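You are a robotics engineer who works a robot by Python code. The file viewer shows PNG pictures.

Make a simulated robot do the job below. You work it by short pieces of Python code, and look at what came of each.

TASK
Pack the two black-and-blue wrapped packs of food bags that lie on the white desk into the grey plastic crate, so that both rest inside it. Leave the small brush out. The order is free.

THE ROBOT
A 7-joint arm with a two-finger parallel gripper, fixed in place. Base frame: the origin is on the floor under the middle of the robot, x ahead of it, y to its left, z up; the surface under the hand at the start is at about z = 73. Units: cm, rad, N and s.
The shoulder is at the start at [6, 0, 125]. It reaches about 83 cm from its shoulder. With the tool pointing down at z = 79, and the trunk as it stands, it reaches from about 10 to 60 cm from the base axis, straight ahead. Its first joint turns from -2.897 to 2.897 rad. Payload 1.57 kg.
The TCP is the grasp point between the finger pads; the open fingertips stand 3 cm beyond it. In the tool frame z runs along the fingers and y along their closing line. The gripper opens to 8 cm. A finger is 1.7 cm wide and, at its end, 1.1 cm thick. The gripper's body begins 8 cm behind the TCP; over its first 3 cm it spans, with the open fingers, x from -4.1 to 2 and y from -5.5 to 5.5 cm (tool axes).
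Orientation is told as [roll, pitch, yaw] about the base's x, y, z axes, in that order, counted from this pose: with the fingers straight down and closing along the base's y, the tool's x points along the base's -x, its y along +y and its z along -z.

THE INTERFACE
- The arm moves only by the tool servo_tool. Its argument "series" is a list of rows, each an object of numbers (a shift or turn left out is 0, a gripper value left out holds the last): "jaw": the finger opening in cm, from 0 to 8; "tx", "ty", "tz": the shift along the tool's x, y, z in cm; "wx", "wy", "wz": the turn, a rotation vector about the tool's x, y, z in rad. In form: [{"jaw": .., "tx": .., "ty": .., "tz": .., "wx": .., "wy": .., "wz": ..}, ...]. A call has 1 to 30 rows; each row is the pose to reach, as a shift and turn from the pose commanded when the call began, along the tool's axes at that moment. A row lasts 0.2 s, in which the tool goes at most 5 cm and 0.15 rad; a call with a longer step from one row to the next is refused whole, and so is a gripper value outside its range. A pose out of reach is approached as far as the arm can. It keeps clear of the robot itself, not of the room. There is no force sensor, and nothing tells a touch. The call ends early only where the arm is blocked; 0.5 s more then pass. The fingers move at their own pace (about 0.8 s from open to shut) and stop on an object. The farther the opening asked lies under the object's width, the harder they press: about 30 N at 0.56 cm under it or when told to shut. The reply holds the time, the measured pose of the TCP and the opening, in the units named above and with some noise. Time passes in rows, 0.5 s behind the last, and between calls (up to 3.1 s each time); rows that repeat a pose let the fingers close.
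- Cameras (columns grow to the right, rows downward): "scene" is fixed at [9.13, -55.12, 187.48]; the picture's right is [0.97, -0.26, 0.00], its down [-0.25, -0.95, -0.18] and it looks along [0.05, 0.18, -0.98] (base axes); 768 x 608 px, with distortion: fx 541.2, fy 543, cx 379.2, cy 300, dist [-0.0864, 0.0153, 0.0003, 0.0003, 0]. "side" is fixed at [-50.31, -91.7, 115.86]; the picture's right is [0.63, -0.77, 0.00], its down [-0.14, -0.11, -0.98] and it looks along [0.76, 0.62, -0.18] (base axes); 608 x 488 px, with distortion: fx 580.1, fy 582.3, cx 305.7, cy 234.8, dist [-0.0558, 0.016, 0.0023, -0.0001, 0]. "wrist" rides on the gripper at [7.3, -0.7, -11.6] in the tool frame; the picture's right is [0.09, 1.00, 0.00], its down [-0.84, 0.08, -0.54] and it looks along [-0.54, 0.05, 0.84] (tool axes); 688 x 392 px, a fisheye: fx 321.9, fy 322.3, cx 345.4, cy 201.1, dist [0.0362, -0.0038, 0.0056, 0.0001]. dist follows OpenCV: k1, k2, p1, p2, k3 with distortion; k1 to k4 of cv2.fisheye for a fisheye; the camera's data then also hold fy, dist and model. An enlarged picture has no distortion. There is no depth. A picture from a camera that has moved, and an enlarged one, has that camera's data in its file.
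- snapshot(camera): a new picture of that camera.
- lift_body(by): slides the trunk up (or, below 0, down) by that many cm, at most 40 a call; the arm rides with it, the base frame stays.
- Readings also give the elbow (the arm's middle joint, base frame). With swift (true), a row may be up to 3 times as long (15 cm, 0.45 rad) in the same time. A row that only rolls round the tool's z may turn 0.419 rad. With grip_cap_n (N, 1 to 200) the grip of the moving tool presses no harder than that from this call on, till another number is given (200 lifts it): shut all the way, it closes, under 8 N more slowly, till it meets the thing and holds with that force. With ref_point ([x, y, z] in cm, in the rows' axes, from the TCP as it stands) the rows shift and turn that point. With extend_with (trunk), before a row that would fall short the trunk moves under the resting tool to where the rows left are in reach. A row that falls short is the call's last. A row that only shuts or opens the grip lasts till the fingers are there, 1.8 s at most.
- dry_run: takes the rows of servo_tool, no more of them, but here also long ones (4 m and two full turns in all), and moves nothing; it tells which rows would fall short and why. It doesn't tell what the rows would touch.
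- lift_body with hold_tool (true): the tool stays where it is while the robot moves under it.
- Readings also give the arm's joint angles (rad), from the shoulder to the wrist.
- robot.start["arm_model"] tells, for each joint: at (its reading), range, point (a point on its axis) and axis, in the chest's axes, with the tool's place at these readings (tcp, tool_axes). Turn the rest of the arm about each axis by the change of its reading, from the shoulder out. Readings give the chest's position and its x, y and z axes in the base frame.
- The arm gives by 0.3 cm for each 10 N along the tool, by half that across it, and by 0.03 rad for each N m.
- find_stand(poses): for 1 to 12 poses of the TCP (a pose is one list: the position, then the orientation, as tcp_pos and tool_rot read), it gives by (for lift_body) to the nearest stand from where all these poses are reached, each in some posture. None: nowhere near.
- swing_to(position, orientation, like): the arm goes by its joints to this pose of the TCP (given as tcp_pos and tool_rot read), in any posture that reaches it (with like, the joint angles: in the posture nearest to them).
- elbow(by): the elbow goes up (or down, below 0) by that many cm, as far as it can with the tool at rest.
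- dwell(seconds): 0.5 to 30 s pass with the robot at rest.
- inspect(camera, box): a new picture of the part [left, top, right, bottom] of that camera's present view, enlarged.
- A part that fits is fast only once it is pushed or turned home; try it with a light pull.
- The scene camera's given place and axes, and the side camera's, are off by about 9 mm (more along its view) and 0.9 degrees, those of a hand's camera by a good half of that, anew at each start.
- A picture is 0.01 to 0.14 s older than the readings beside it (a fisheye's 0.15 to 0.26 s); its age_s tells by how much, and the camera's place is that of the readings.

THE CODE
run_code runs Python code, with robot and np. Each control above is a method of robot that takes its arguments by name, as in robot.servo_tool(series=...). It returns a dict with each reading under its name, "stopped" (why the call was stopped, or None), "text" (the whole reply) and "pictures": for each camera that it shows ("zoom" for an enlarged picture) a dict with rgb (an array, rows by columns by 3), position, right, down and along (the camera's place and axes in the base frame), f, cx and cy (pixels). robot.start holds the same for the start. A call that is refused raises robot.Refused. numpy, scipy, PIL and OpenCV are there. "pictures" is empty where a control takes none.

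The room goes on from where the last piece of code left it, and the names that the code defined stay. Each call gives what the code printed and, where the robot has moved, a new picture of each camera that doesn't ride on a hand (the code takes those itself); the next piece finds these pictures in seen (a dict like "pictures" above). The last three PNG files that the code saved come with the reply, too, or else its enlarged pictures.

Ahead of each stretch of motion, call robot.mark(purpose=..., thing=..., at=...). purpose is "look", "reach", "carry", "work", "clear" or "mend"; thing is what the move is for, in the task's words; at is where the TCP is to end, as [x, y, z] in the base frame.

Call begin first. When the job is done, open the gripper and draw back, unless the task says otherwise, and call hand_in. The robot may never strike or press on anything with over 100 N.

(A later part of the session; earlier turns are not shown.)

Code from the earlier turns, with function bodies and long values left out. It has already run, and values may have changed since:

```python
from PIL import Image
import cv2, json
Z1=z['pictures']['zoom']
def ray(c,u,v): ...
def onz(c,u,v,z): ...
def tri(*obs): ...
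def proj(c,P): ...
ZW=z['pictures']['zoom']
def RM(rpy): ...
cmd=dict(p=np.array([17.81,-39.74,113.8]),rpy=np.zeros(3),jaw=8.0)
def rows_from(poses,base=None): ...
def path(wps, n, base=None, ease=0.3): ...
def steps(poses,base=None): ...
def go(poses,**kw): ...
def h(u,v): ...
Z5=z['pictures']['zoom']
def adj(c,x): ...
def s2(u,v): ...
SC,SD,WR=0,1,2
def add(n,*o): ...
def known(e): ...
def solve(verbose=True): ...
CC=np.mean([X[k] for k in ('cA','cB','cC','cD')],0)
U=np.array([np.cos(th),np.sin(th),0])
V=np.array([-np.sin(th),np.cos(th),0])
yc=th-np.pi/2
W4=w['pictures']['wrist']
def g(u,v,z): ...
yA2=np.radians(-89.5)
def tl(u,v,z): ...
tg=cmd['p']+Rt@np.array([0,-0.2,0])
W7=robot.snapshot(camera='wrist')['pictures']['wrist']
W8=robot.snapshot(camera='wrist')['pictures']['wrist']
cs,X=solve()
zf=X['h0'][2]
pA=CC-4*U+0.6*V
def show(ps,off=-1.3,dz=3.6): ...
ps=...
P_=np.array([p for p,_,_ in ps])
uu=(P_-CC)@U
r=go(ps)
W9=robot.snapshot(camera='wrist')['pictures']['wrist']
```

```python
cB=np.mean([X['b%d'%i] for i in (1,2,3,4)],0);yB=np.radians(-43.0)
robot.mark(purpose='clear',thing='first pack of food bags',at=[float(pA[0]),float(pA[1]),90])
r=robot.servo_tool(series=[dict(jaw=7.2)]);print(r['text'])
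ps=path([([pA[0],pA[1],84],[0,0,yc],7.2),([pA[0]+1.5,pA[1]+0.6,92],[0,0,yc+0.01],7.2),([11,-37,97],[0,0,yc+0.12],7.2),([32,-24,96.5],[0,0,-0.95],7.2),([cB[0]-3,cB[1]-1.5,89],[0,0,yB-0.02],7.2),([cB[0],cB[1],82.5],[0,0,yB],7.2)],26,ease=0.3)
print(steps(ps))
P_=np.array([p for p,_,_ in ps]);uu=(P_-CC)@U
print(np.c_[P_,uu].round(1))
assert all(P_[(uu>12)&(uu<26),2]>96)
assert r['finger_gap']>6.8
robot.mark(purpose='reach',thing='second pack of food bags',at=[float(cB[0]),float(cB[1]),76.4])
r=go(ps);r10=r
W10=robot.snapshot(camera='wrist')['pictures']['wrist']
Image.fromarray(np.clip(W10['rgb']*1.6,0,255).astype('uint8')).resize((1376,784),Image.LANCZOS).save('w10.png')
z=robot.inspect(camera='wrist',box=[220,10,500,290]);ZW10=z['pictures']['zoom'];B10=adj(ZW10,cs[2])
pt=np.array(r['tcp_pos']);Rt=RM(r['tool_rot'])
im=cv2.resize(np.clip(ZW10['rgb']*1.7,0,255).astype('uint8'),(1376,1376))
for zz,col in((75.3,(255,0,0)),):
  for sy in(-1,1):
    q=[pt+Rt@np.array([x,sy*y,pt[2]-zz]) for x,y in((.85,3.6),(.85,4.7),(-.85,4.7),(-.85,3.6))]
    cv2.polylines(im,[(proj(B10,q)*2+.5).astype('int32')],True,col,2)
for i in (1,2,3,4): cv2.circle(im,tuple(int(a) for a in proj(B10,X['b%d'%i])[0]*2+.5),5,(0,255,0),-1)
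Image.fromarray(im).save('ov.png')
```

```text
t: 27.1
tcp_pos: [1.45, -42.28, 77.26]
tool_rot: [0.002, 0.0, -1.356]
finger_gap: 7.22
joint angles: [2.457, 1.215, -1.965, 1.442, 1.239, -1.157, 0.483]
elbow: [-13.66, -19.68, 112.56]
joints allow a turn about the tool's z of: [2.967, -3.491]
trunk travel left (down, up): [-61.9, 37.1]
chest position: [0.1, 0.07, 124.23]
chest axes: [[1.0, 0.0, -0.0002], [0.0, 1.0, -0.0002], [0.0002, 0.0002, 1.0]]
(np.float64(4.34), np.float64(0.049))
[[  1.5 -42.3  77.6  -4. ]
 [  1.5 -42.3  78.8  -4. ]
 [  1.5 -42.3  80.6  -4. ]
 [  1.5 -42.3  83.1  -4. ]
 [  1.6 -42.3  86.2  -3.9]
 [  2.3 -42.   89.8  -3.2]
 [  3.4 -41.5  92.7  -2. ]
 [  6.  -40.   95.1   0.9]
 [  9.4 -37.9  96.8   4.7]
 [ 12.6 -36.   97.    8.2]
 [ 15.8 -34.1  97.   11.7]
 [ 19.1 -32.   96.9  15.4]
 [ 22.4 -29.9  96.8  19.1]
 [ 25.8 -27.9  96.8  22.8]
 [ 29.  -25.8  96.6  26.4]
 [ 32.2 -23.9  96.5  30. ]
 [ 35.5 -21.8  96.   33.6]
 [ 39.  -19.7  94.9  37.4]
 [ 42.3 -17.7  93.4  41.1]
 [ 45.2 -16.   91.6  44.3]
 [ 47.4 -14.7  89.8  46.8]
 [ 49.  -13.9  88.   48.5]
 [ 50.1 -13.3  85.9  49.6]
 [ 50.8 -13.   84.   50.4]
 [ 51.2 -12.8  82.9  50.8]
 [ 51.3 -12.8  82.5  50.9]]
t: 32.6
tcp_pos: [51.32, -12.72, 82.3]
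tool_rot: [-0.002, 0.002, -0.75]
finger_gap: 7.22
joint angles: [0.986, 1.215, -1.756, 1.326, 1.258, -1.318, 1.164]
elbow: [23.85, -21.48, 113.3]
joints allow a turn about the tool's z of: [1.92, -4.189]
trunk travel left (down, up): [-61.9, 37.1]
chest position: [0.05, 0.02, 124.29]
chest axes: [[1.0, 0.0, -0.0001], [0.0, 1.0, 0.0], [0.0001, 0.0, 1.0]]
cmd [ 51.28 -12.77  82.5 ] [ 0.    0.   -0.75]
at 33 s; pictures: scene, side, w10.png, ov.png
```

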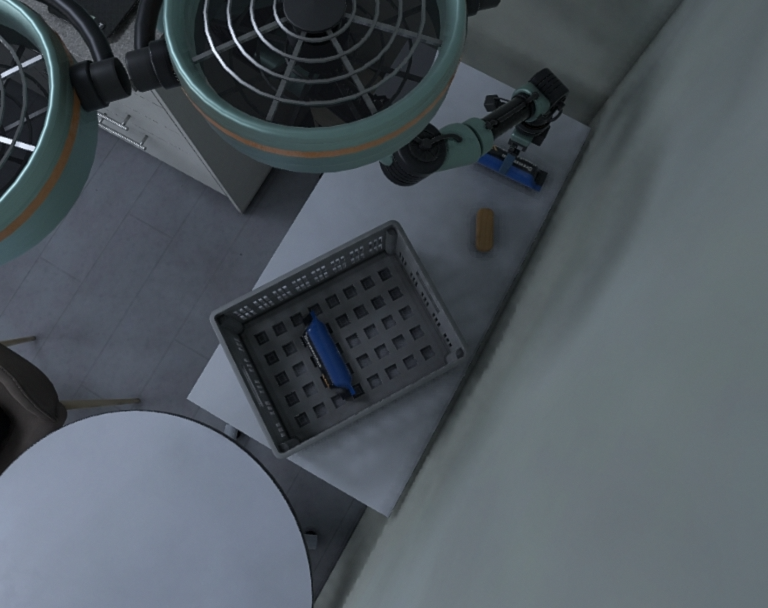

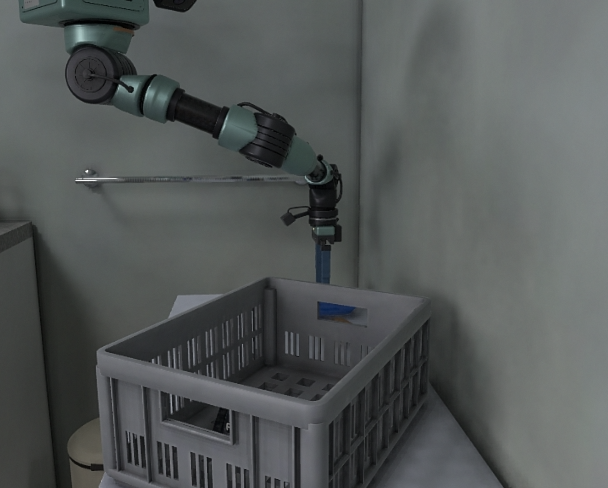

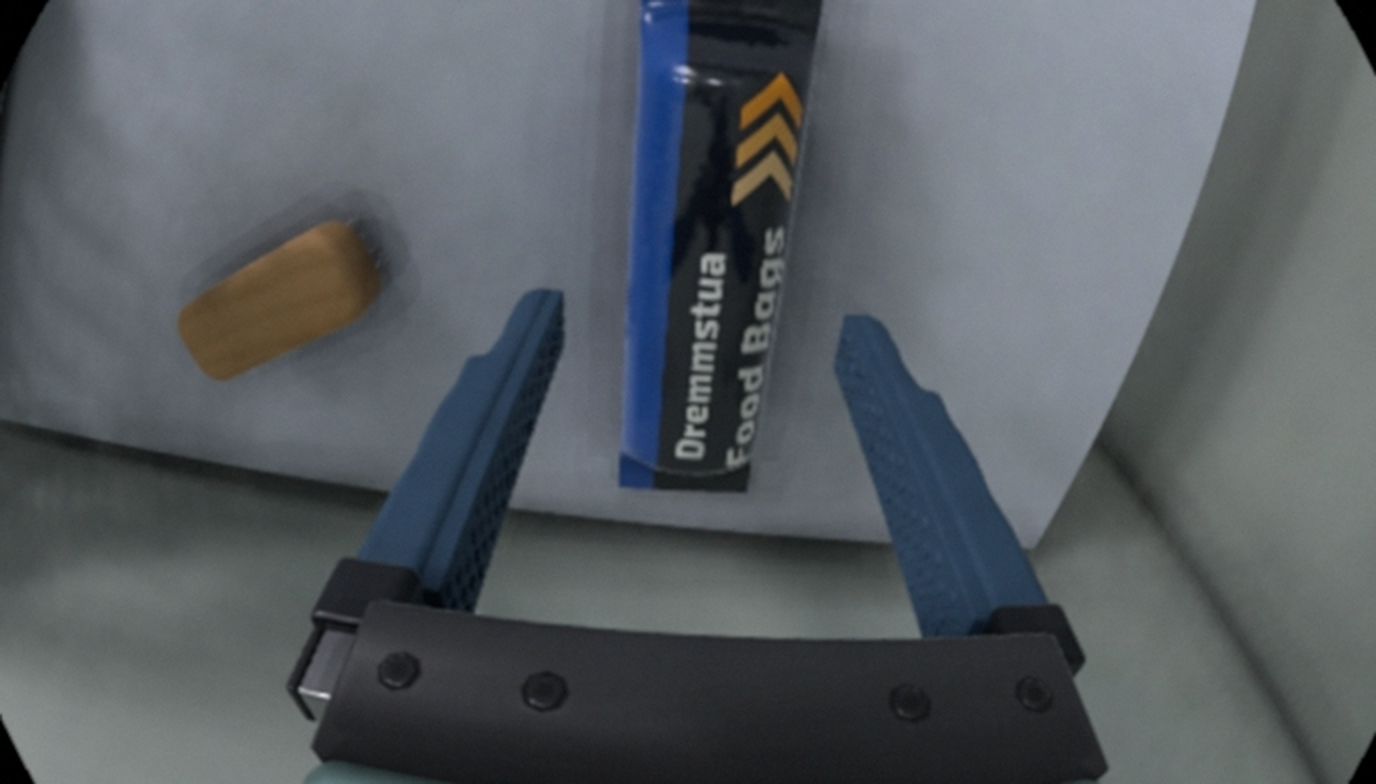

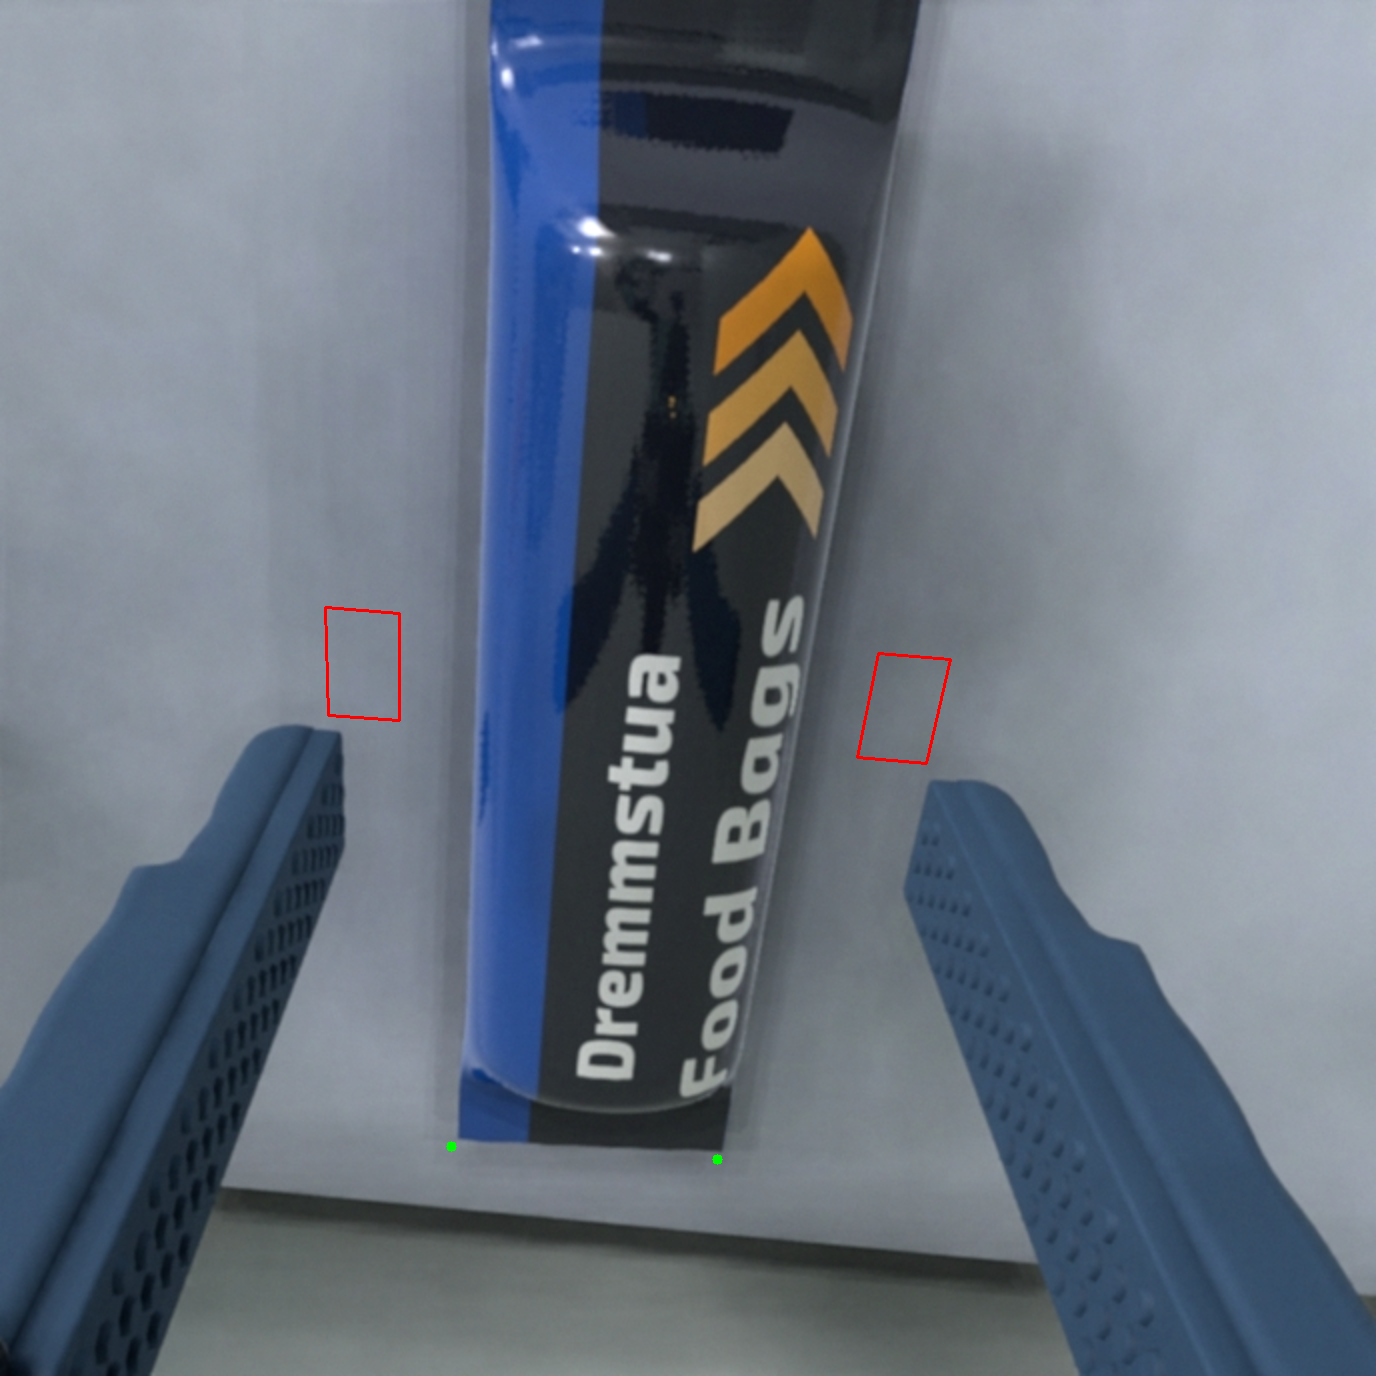

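```python
tg=cmd['p']+Rt@np.array([0,0.15,0])
robot.mark(purpose='reach',thing='second pack of food bags',at=[float(tg[0]),float(tg[1]),76.4])
ps=path([([tg[0],tg[1],76.4],[0,0,yB],7.2)],6,ease=0.5)
r=go(ps)
assert r['stopped'] is None and abs(r['tcp_pos'][2]-76.4)<0.35
r=robot.servo_tool(series=[dict(jaw=0)]);print(r['text']);rgB=r
W11=robot.snapshot(camera='wrist')['pictures']['wrist']
assert 4.3<r['finger_gap']<5.6
pB=CC+6*U-0.0*V
robot.mark(purpose='carry',thing='second pack of food bags',at=[float(pB[0]),float(pB[1]),77.6])
ps=path([([tg[0]-0.3,tg[1],81.5],[0,0,yB],0)],5,ease=0.5)
r=go(ps)
W12=robot.snapshot(camera='wrist')['pictures']['wrist']
Image.fromarray(np.clip(np.vstack([W11['rgb'],W12['rgb']])*1.6,0,255).astype('uint8')).resize((1204,1372),Image.LANCZOS).save('w1112.png')
```

```text
t: 34.2
tcp_pos: [51.28, -12.74, 76.34]
tool_rot: [-0.002, 0.0, -0.75]
finger_gap: 7.22
joint angles: [0.923, 1.119, -1.796, 1.157, 1.22, -1.206, 1.101]
elbow: [24.47, -19.78, 110.57]
joints allow a turn about the tool's z of: [2.094, -4.014]
trunk travel left (down, up): [-61.9, 37.1]
chest position: [0.04, 0.02, 124.32]
chest axes: [[1.0, 0.0, 0.0], [0.0, 1.0, 0.0], [0.0, 0.0, 1.0]]
cmd [ 51.38 -12.66  76.4 ] [ 0.    0.   -0.75]
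t: 35.2
tcp_pos: [51.28, -12.74, 76.33]
tool_rot: [-0.002, 0.0, -0.75]
finger_gap: 4.98
joint angles: [0.923, 1.119, -1.796, 1.157, 1.22, -1.204, 1.101]
elbow: [24.47, -19.78, 110.57]
joints allow a turn about the tool's z of: [2.094, -4.014]
trunk travel left (down, up): [-61.9, 37.1]
chest position: [0.04, 0.02, 124.32]
chest axes: [[1.0, 0.0, 0.0], [0.0, 1.0, 0.0], [0.0, 0.0, 1.0]]
t: 36.7
tcp_pos: [51.09, -12.59, 81.53]
tool_rot: [-0.002, 0.0, -0.75]
finger_gap: 4.98
joint angles: [0.984, 1.201, -1.773, 1.316, 1.25, -1.297, 1.166]
elbow: [23.51, -21.47, 113.25]
joints allow a turn about the tool's z of: [1.92, -4.189]
trunk travel left (down, up): [-61.9, 37.1]
chest position: [-0.03, -0.05, 124.67]
chest axes: [[1.0, 0.0, -0.0002], [0.0, 1.0, 0.0001], [0.0002, -0.0001, 1.0]]
cmd [ 51.08 -12.66  81.5 ] [ 0.    0.   -0.75]
at 37 s; pictures: scene, side, w1112.png
```

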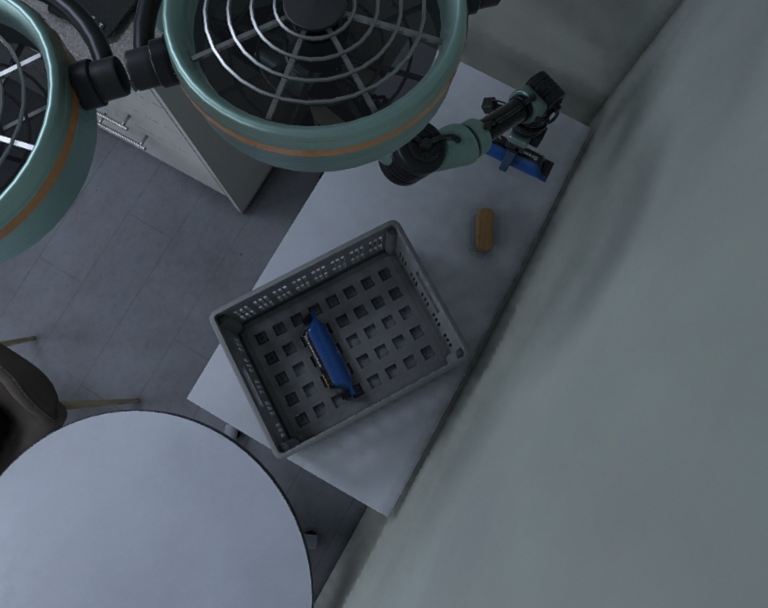

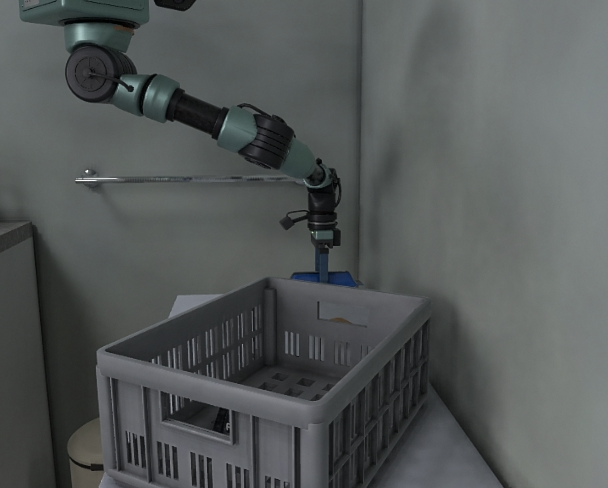

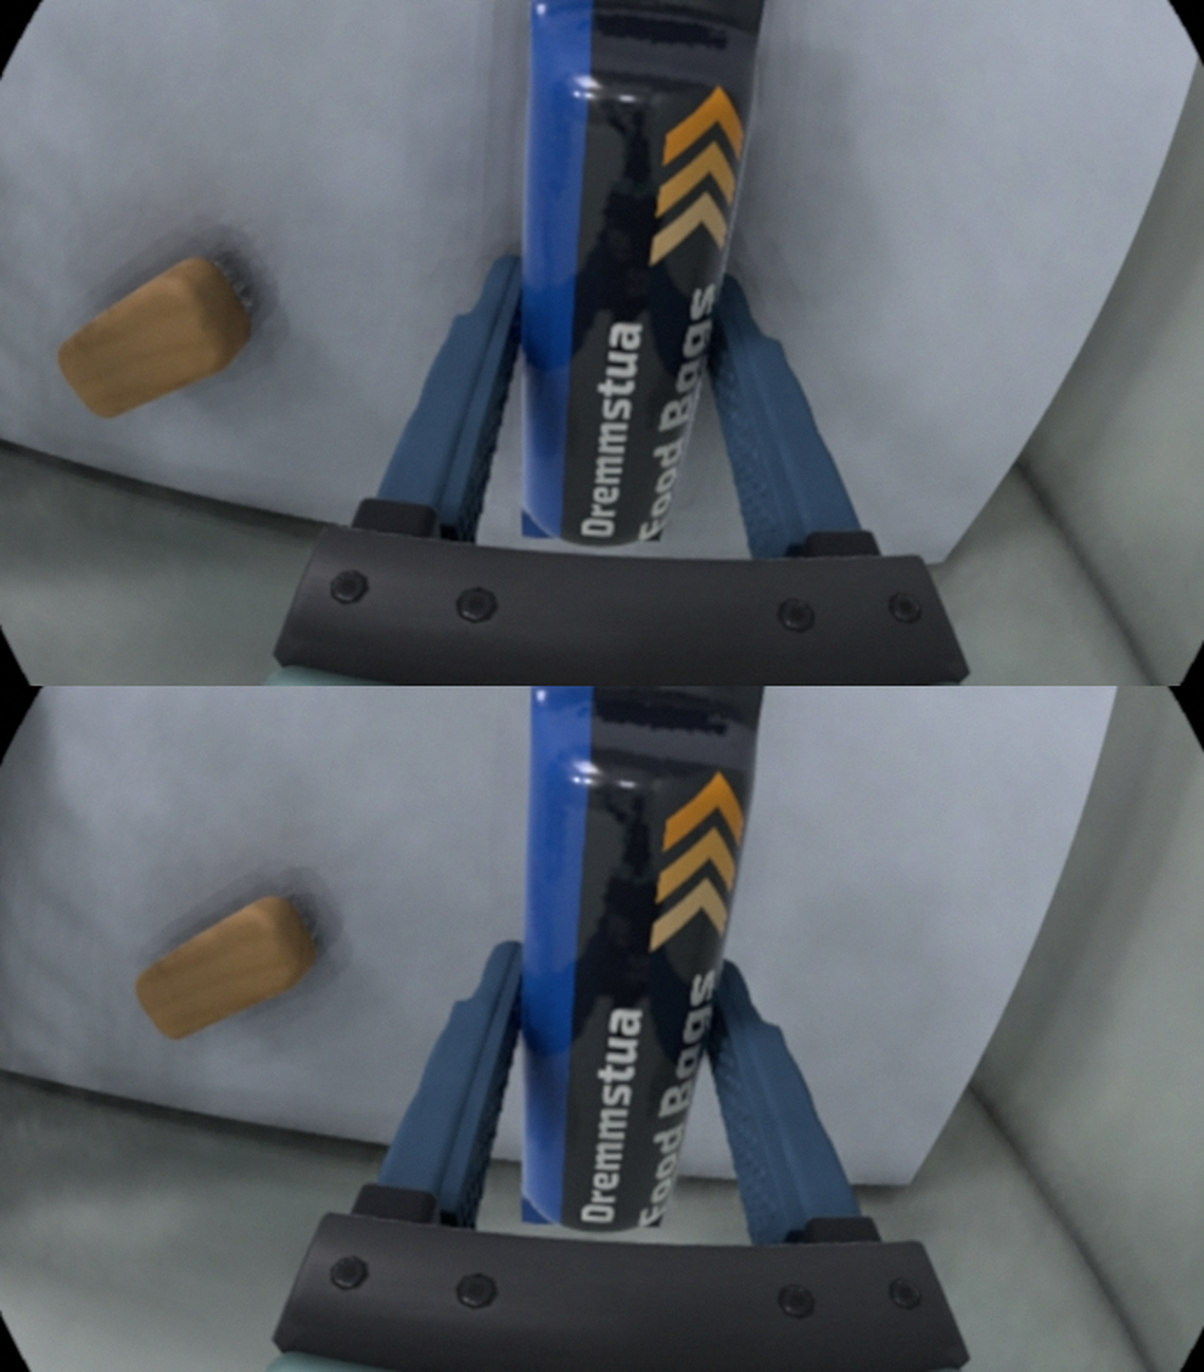

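```python
ps=path([([45,-12.7,89.5],[0,0,yB-0.02],0),([33,-16.5,97.3],[0,0,yB-0.14],0),([21,-28,97.6],[0,0,yc+0.2],0),([14.5,-37,97.3],[0,0,yc+0.04],0),([pB[0]+0.4,pB[1]+0.5,91.5],[0,0,yc],0),([pB[0],pB[1],84],[0,0,yc],0),([pB[0],pB[1],77.6],[0,0,yc],0)],30,ease=0.28)
print(steps(ps));show(ps,off=0)
for p,a,j in ps:
    Rt=RM(a);cor=np.array([p+Rt@np.array([x,y,3.6]) for x in np.linspace(-9.6,9.6,9) for y in(-2.7,2.7)])-CC
    u,v=np.abs(cor@U),np.abs(cor@V)
    near=(u<22.5)&(v<17.5)&((u>16)|(v>11.2))
    assert not(near.any() and cor[0,2]<3),p
r=go(ps);r13=r
W13=robot.snapshot(camera='wrist')['pictures']['wrist']
Image.fromarray(np.clip(W13['rgb']*1.8,0,255).astype('uint8')).resize((1376,784),Image.LANCZOS).save('w13.png')
```

```text
(np.float64(3.59), np.float64(0.055))
[ 50.9 -12.7  81.8] -0.75 u 42.9 58.3 v 9.6 28.5 over rim -11.8
[ 50.5 -12.7  82.5] -0.75 u 42.5 57.8 v 9.7 28.6 over rim -11.1
[ 49.7 -12.7  83.8] -0.75 u 41.7 57.1 v 9.9 28.7 over rim -9.8
[ 48.6 -12.7  85.3] -0.76 u 40.7 56.0 v 10.1 29.0 over rim -8.3
[ 47.2 -12.7  87.2] -0.76 u 39.3 54.6 v 10.4 29.3 over rim -6.4
[ 45.5 -12.7  89.1] -0.77 u 37.7 52.8 v 10.7 29.7 over rim -4.6
[ 43.4 -12.8  91. ] -0.78 u 35.7 50.7 v 11.0 30.0 over rim -2.6
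[ 41.  -13.4  93.1] -0.8 u 33.3 48.1 v 10.9 30.1 over rim -0.5
[ 38.3 -14.2  95.1] -0.82 u 30.8 45.2 v 10.6 29.9 over rim 1.5
[ 35.7 -15.3  96.6] -0.85 u 28.2 42.2 v 10.0 29.5 over rim 3.0
[ 33.2 -16.4  97.3] -0.89 u 25.8 39.3 v 9.4 29.0 over rim 3.7
[ 30.9 -17.8  97.4] -0.93 u 23.5 36.4 v 8.5 28.2 over rim 3.8
[ 28.6 -19.7  97.5] -0.97 u 21.1 33.3 v 7.0 26.9 over rim 3.9
[ 26.3 -22.   97.5] -1.03 u 18.9 30.2 v 5.3 25.2 over rim 3.9
[ 24.1 -24.4  97.6] -1.08 u 16.7 27.1 v 3.3 23.3 over rim 4.0
[ 22.  -26.8  97.6] -1.13 u 14.5 24.1 v 1.4 21.3 over rim 4.0
[ 20.  -29.3  97.6] -1.18 u 12.5 21.2 v -0.5 19.3 over rim 4.0
[ 18.  -32.   97.5] -1.23 u 10.5 18.2 v -2.7 17.1 over rim 3.9
[ 16.2 -34.6  97.5] -1.28 u 8.6 15.4 v -4.8 14.8 over rim 3.8
[ 14.6 -36.8  97.3] -1.31 u 6.9 13.1 v -6.6 12.9 over rim 3.7
[ 13.2 -38.6  95.9] -1.34 u 5.3 11.1 v -7.9 11.4 over rim 2.3
[ 12.  -40.   92.8] -1.35 u 4.1 9.5 v -9.0 10.2 over rim -0.9
[ 11.7 -40.5  89.9] -1.36 u 3.6 9.0 v -9.3 9.9 over rim -3.7
[ 11.5 -40.7  87. ] -1.36 u 3.4 8.8 v -9.5 9.7 over rim -6.7
[ 11.4 -40.8  84.3] -1.36 u 3.3 8.7 v -9.6 9.6 over rim -9.3
[ 11.4 -40.8  82. ] -1.36 u 3.3 8.7 v -9.6 9.6 over rim -11.6
[ 11.4 -40.8  80.1] -1.36 u 3.3 8.7 v -9.6 9.6 over rim -13.5
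[ 11.4 -40.8  78.7] -1.36 u 3.3 8.7 v -9.6 9.6 over rim -14.9
[ 11.4 -40.8  77.9] -1.36 u 3.3 8.7 v -9.6 9.6 over rim -15.7
[ 11.4 -40.8  77.6] -1.36 u 3.3 8.7 v -9.6 9.6 over rim -16.0
Traceback (most recent call last):
  File "code24", line 8, in <module>
    assert not(near.any() and cor[0,2]<3),p
           ^^^^^^^^^^^^^^^^^^^^^^^^^^^^^^
AssertionError: [ 13.1762087  -38.630268    95.86645511]
at 37 s; pictures: none, as the robot has not moved
```

```python
ps=path([([45,-12.7,89.5],[0,0,yB-0.02],0),([33,-16.5,97.3],[0,0,yB-0.14],0),([21,-28.5,97.6],[0,0,yc+0.2],0),([13.6,-38.3,97.2],[0,0,yc+0.03],0),([pB[0]+0.3,pB[1]+0.3,91.5],[0,0,yc],0),([pB[0],pB[1],84],[0,0,yc],0),([pB[0],pB[1],77.6],[0,0,yc],0)],30,ease=0.28)
print(steps(ps))
for p,a,j in ps:
    Rt=RM(a);cor=np.array([p+Rt@np.array([x,y,3.6]) for x in np.linspace(-9.6,9.6,9) for y in(-2.7,2.7)])-CC
    u,v=np.abs(cor@U),np.abs(cor@V)
    near=(u<22.5)&(v<17.5)&((u>16)|(v>11.2))
    assert not(near.any() and cor[0,2]<3),p
robot.mark(purpose='carry',thing='second pack of food bags',at=[float(pB[0]),float(pB[1]),77.6])
r=go(ps);r13=r
W13=robot.snapshot(camera='wrist')['pictures']['wrist']
Image.fromarray(np.clip(W13['rgb']*1.8,0,255).astype('uint8')).resize((1376,784),Image.LANCZOS).save('w13.png')
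```

```text
(np.float64(3.63), np.float64(0.054))
t: 42.9
tcp_pos: [11.31, -40.84, 77.59]
tool_rot: [0.0, 0.0, -1.358]
finger_gap: 4.98
joint angles: [2.272, 1.203, -1.965, 1.52, 1.19, -1.185, 0.756]
elbow: [-9.56, -22.75, 112.24]
joints allow a turn about the tool's z of: [2.793, -3.84]
trunk travel left (down, up): [-61.9, 37.1]
chest position: [0.04, 0.01, 124.4]
chest axes: [[1.0, 0.0, -0.0001], [0.0, 1.0, 0.0], [0.0001, 0.0, 1.0]]
cmd [ 11.4  -40.77  77.6 ] [ 0.     0.    -1.356]
at 43 s; pictures: scene, side, w13.png
```

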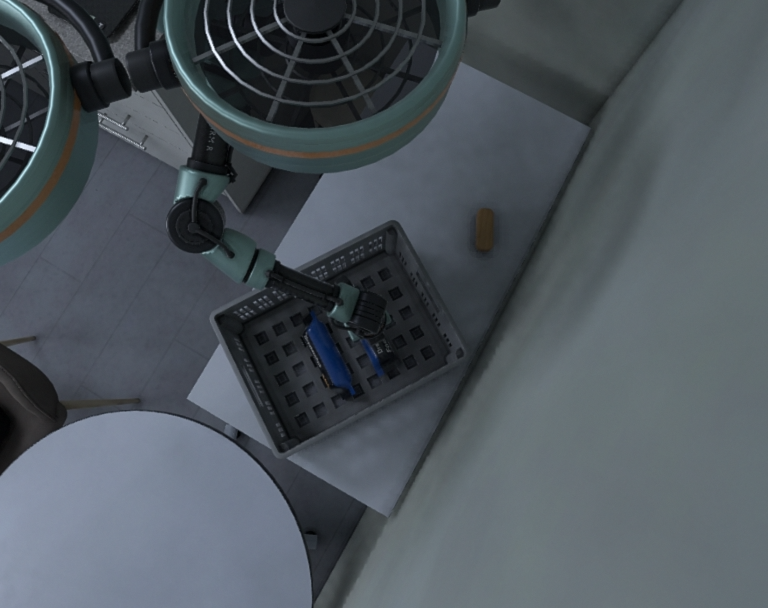

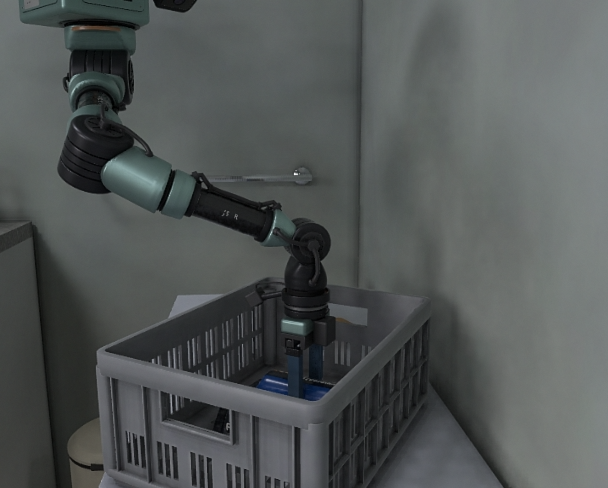

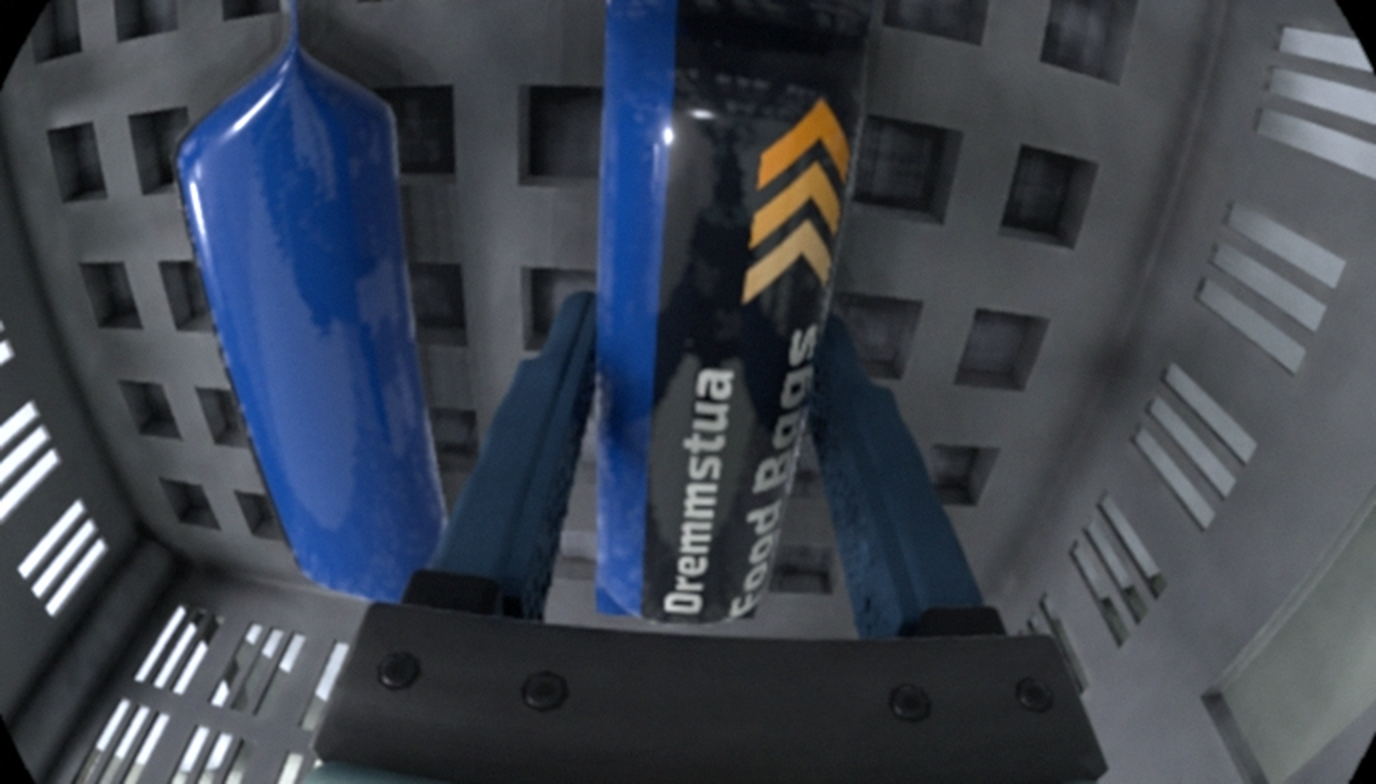

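```python
robot.mark(purpose='clear',thing='second pack of food bags',at=[float(pB[0]),float(pB[1]),104])
r=robot.servo_tool(series=[dict(jaw=8.0)]);print(r['finger_gap'])
ps=path([([pB[0],pB[1],104],[0,0,yc],8.0)],11,ease=0.4);print(steps(ps))
r=go(ps)
W14=robot.snapshot(camera='wrist')['pictures']['wrist']
Image.fromarray(np.clip(W14['rgb']*1.8,0,255).astype('uint8')).resize((1376,784),Image.LANCZOS).save('w14.png')
Z8=robot.inspect(camera='scene',box=[400,110,580,270])['pictures']['zoom']
Image.fromarray(np.clip(np.hstack([Z1['rgb'],Z8['rgb']])*1.7,0,255).astype('uint8')).save('z8.png')
Z9=robot.inspect(camera='scene',box=[190,205,490,475])['pictures']['zoom']
Image.fromarray(np.clip(Z9['rgb']*1.8,0,255).astype('uint8')).save('z9.png')
def brush(Z):
    a=Z['rgb'].astype(float);m=((a[...,0]>a[...,2]*1.25)&(a[...,0]>35)).astype('uint8');m[:360]=0;m[:,480:]=0;m[:,:235]=0
    n,l,st,_=cv2.connectedComponentsWithStats(m);k=1+np.argmax(st[1:,4]);v,u=np.nonzero(l==k)
    c=adj(Z,cs[0]);Q=np.array([onz(c,a_,b_,76)[:2] for a_,b_ in zip(u[::5],v[::5])]);mu=Q.mean(0);e=np.linalg.svd(Q-mu,full_matrices=False)[2][0]
    return mu,np.degrees(np.arctan2(e[1],e[0]))%180
b0,b1=brush(Z1),brush(Z8);print(b0,b1,'moved',np.linalg.norm(b0[0]-b1[0]),'turned',b1[1]-b0[1])
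for (x0,y0,x1,y1) in [(590,280,690,370),(220,480,320,580)]:
    a=cv2.cvtColor(Z5['rgb'][y0:y1,x0:x1],cv2.COLOR_RGB2GRAY).astype('float32');b=cv2.cvtColor(Z9['rgb'][y0:y1,x0:x1],cv2.COLOR_RGB2GRAY).astype('float32')
    print('crate shift px',cv2.phaseCorrelate(a,b))
```

```text
7.96
(np.float64(3.38), np.float64(0.0))
t: 46.1
tcp_pos: [11.46, -40.87, 103.86]
tool_rot: [0.0, -0.002, -1.358]
finger_gap: 7.96
joint angles: [2.356, 1.583, -1.538, 1.838, 1.588, -1.597, 0.84]
elbow: [-13.2, -23.34, 125.61]
joints allow a turn about the tool's z of: [2.094, -3.84]
trunk travel left (down, up): [-61.9, 37.1]
chest position: [-0.08, 0.08, 124.96]
chest axes: [[1.0, 0.0, -0.0001], [0.0, 1.0, 0.0], [0.0001, 0.0, 1.0]]
cmd [ 11.4  -40.77 104.  ] [ 0.     0.    -1.356]
(array([ 38.44780104, -26.72655825]), np.float64(44.89955009889027)) (array([ 41.54700921, -26.53583347]), np.float64(69.84559954468853)) moved 3.1050712103884677 turned 24.946049445798252
crate shift px ((-0.1997415762714354, 0.040129825521020734), 0.9796947542826334)
crate shift px ((-0.10265188367892364, 0.009195531587792516), 0.9670010291099548)
at 46 s; pictures: scene, side, w14.png, z8.png, z9.png
```

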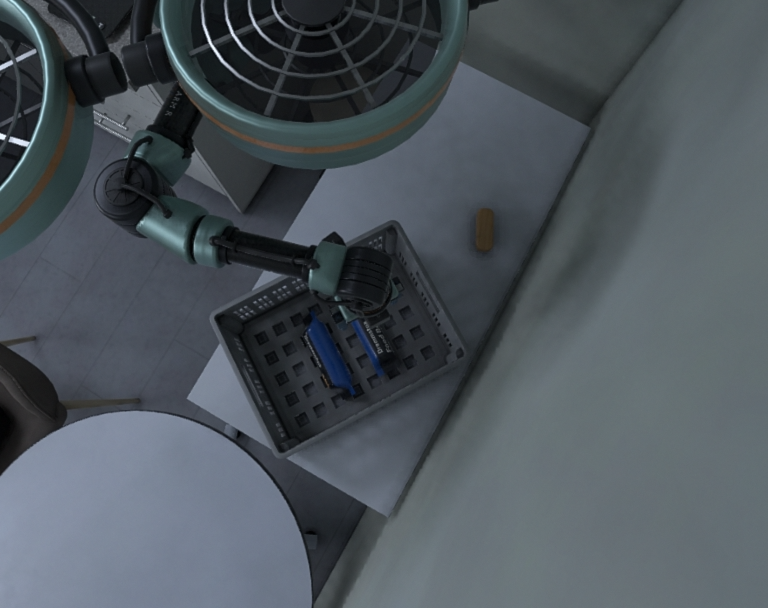

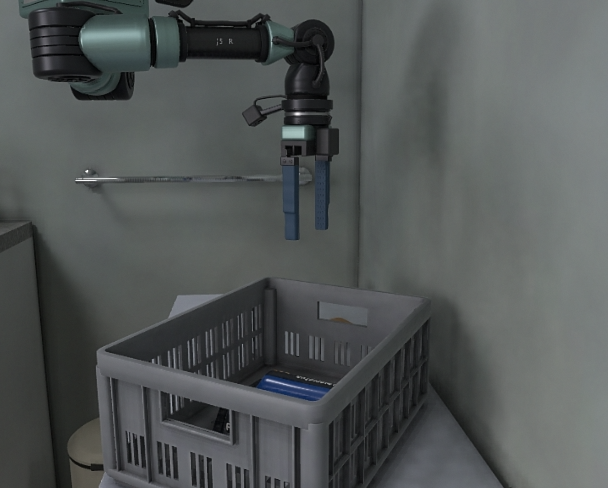

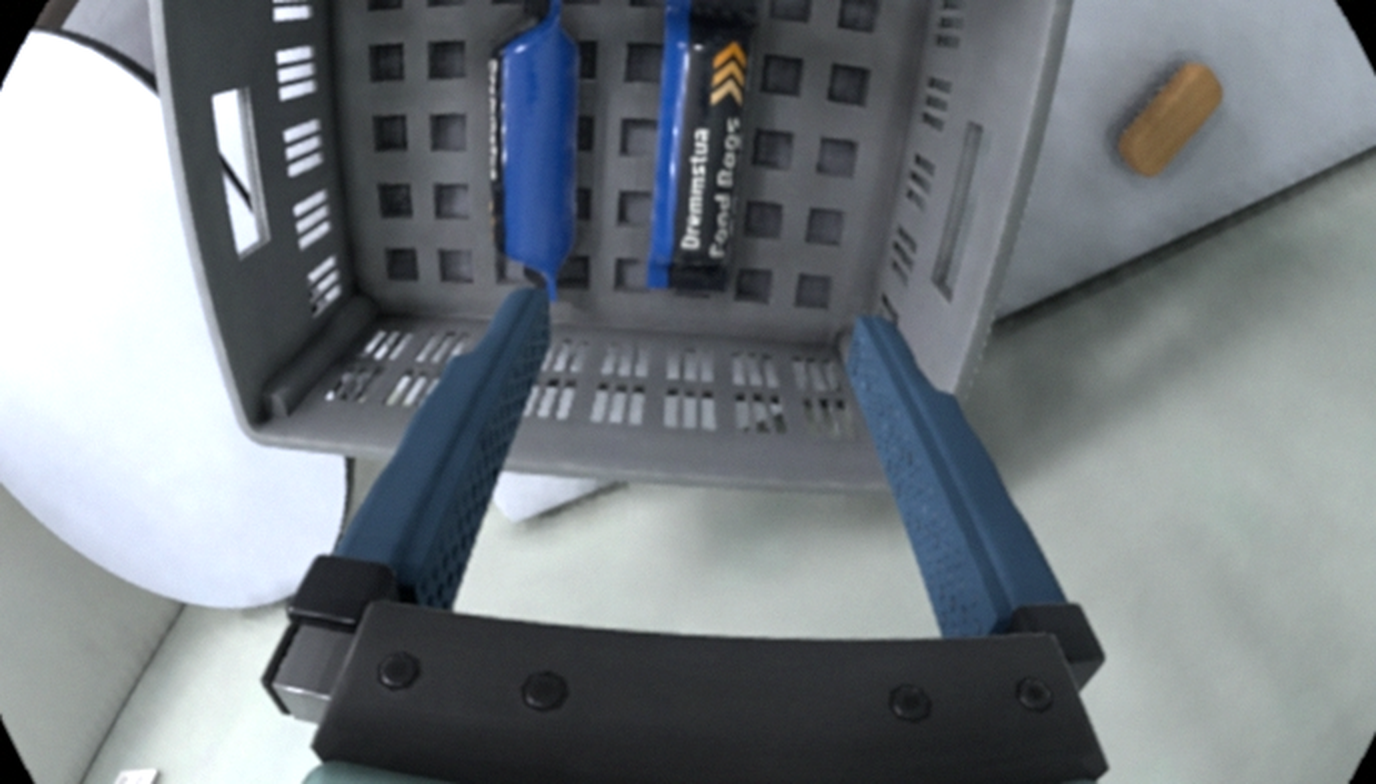

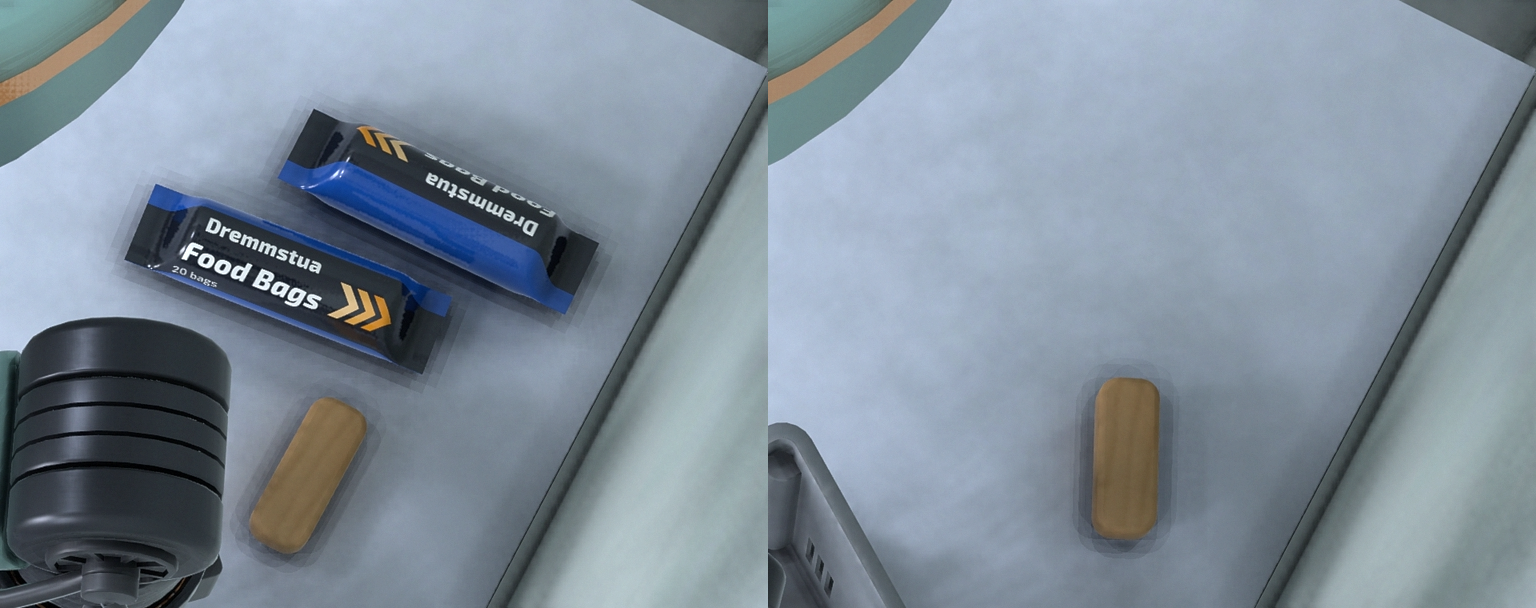

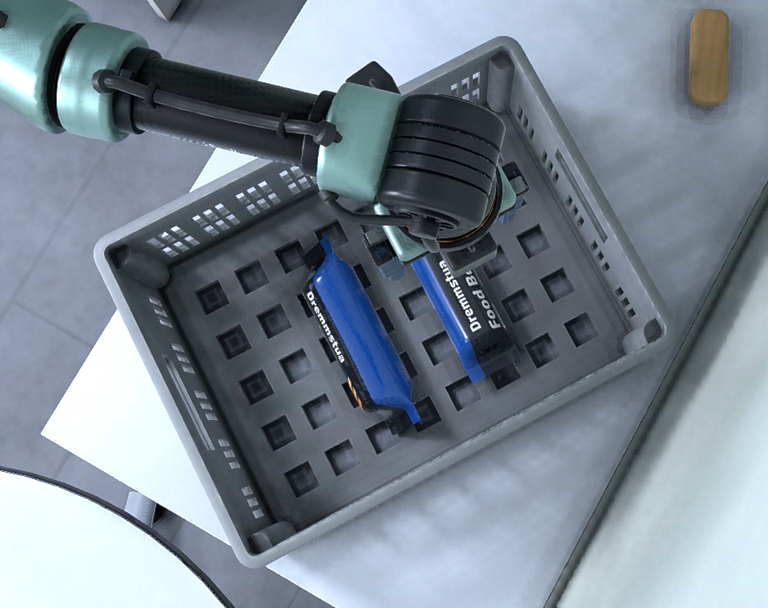

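```python
def edges(Z):
    a=cv2.GaussianBlur(Z['rgb'].astype('float32'),(0,0),1);s=(a[...,0]-a[...,2])/(a.sum(2)+1)
    m=(s>0.06).astype('uint8');m[:360]=0;m[:,480:]=0;m[:,:235]=0
    cn=max(cv2.findContours(m,cv2.RETR_EXTERNAL,cv2.CHAIN_APPROX_NONE)[0],key=len)[:,0]
    c=adj(Z,cs[0]);Q=np.array([onz(c,u,v,75.8)[:2] for u,v in cn]);mu=Q.mean(0);e=np.linalg.svd(Q-mu,full_matrices=False)[2]
    L=(Q-mu)@e.T;out=[]
    for sg in(-1,1):
        q=Q[(np.abs(L[:,0])<3)&(L[:,1]*sg>0)];d=np.linalg.svd(q-q.mean(0),full_matrices=False)[2][0];out.append(np.degrees(np.arctan2(d[1],d[0]))%180)
    return mu.round(2),np.round(out,1),np.ptp(L,axis=0).round(2)
e0,e1=edges(Z1),edges(Z8);print(e0,e1,'turn',e1[1].mean()-e0[1].mean(),'shift',np.linalg.norm(e1[0]-e0[0]))
# cross-check with wrist views: start (ZW) and now
def wr(Z,box=None):
    a=cv2.GaussianBlur(Z['rgb'].astype('float32'),(0,0),1);s=(a[...,0]-a[...,2])/(a.sum(2)+1)
    m=(s>0.06).astype('uint8')
    if box: mm=np.zeros_like(m);mm[box[1]:box[3],box[0]:box[2]]=1;m*=mm
    cn=max(cv2.findContours(m,cv2.RETR_EXTERNAL,cv2.CHAIN_APPROX_NONE)[0],key=len)[:,0]
    c=adj(Z,cs[2]);Q=np.array([onz(c,u,v,75.8)[:2] for u,v in cn]).astype('float32');return cv2.minAreaRect(Q)
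print(wr(ZW,[0,100,250,350]));print(wr(W14,[540,10,640,110]));print(wr(W10,[60,90,220,210]))
```

```text
(array([ 38.48, -26.66]), array([45.1, 45.2]), array([9.89, 3.67])) (array([ 41.6 , -26.48]), array([70.9, 70.6]), array([9.84, 3.92])) turn 25.599999999999994 shift 3.1251879943453047
((38.345577239990234, -26.65277671813965), (10.249794006347656, 3.852206230163574), 45.176536560058594)
((41.866912841796875, -25.84394645690918), (10.073063850402832, 4.726571559906006), 70.00729370117188)
((42.038814544677734, -25.637451171875), (10.3046236038208, 3.6578521728515625), 70.85655212402344)
at 46 s; pictures: none, as the robot has not moved
```

Request:
hand_in()

```text
Handed in.
```

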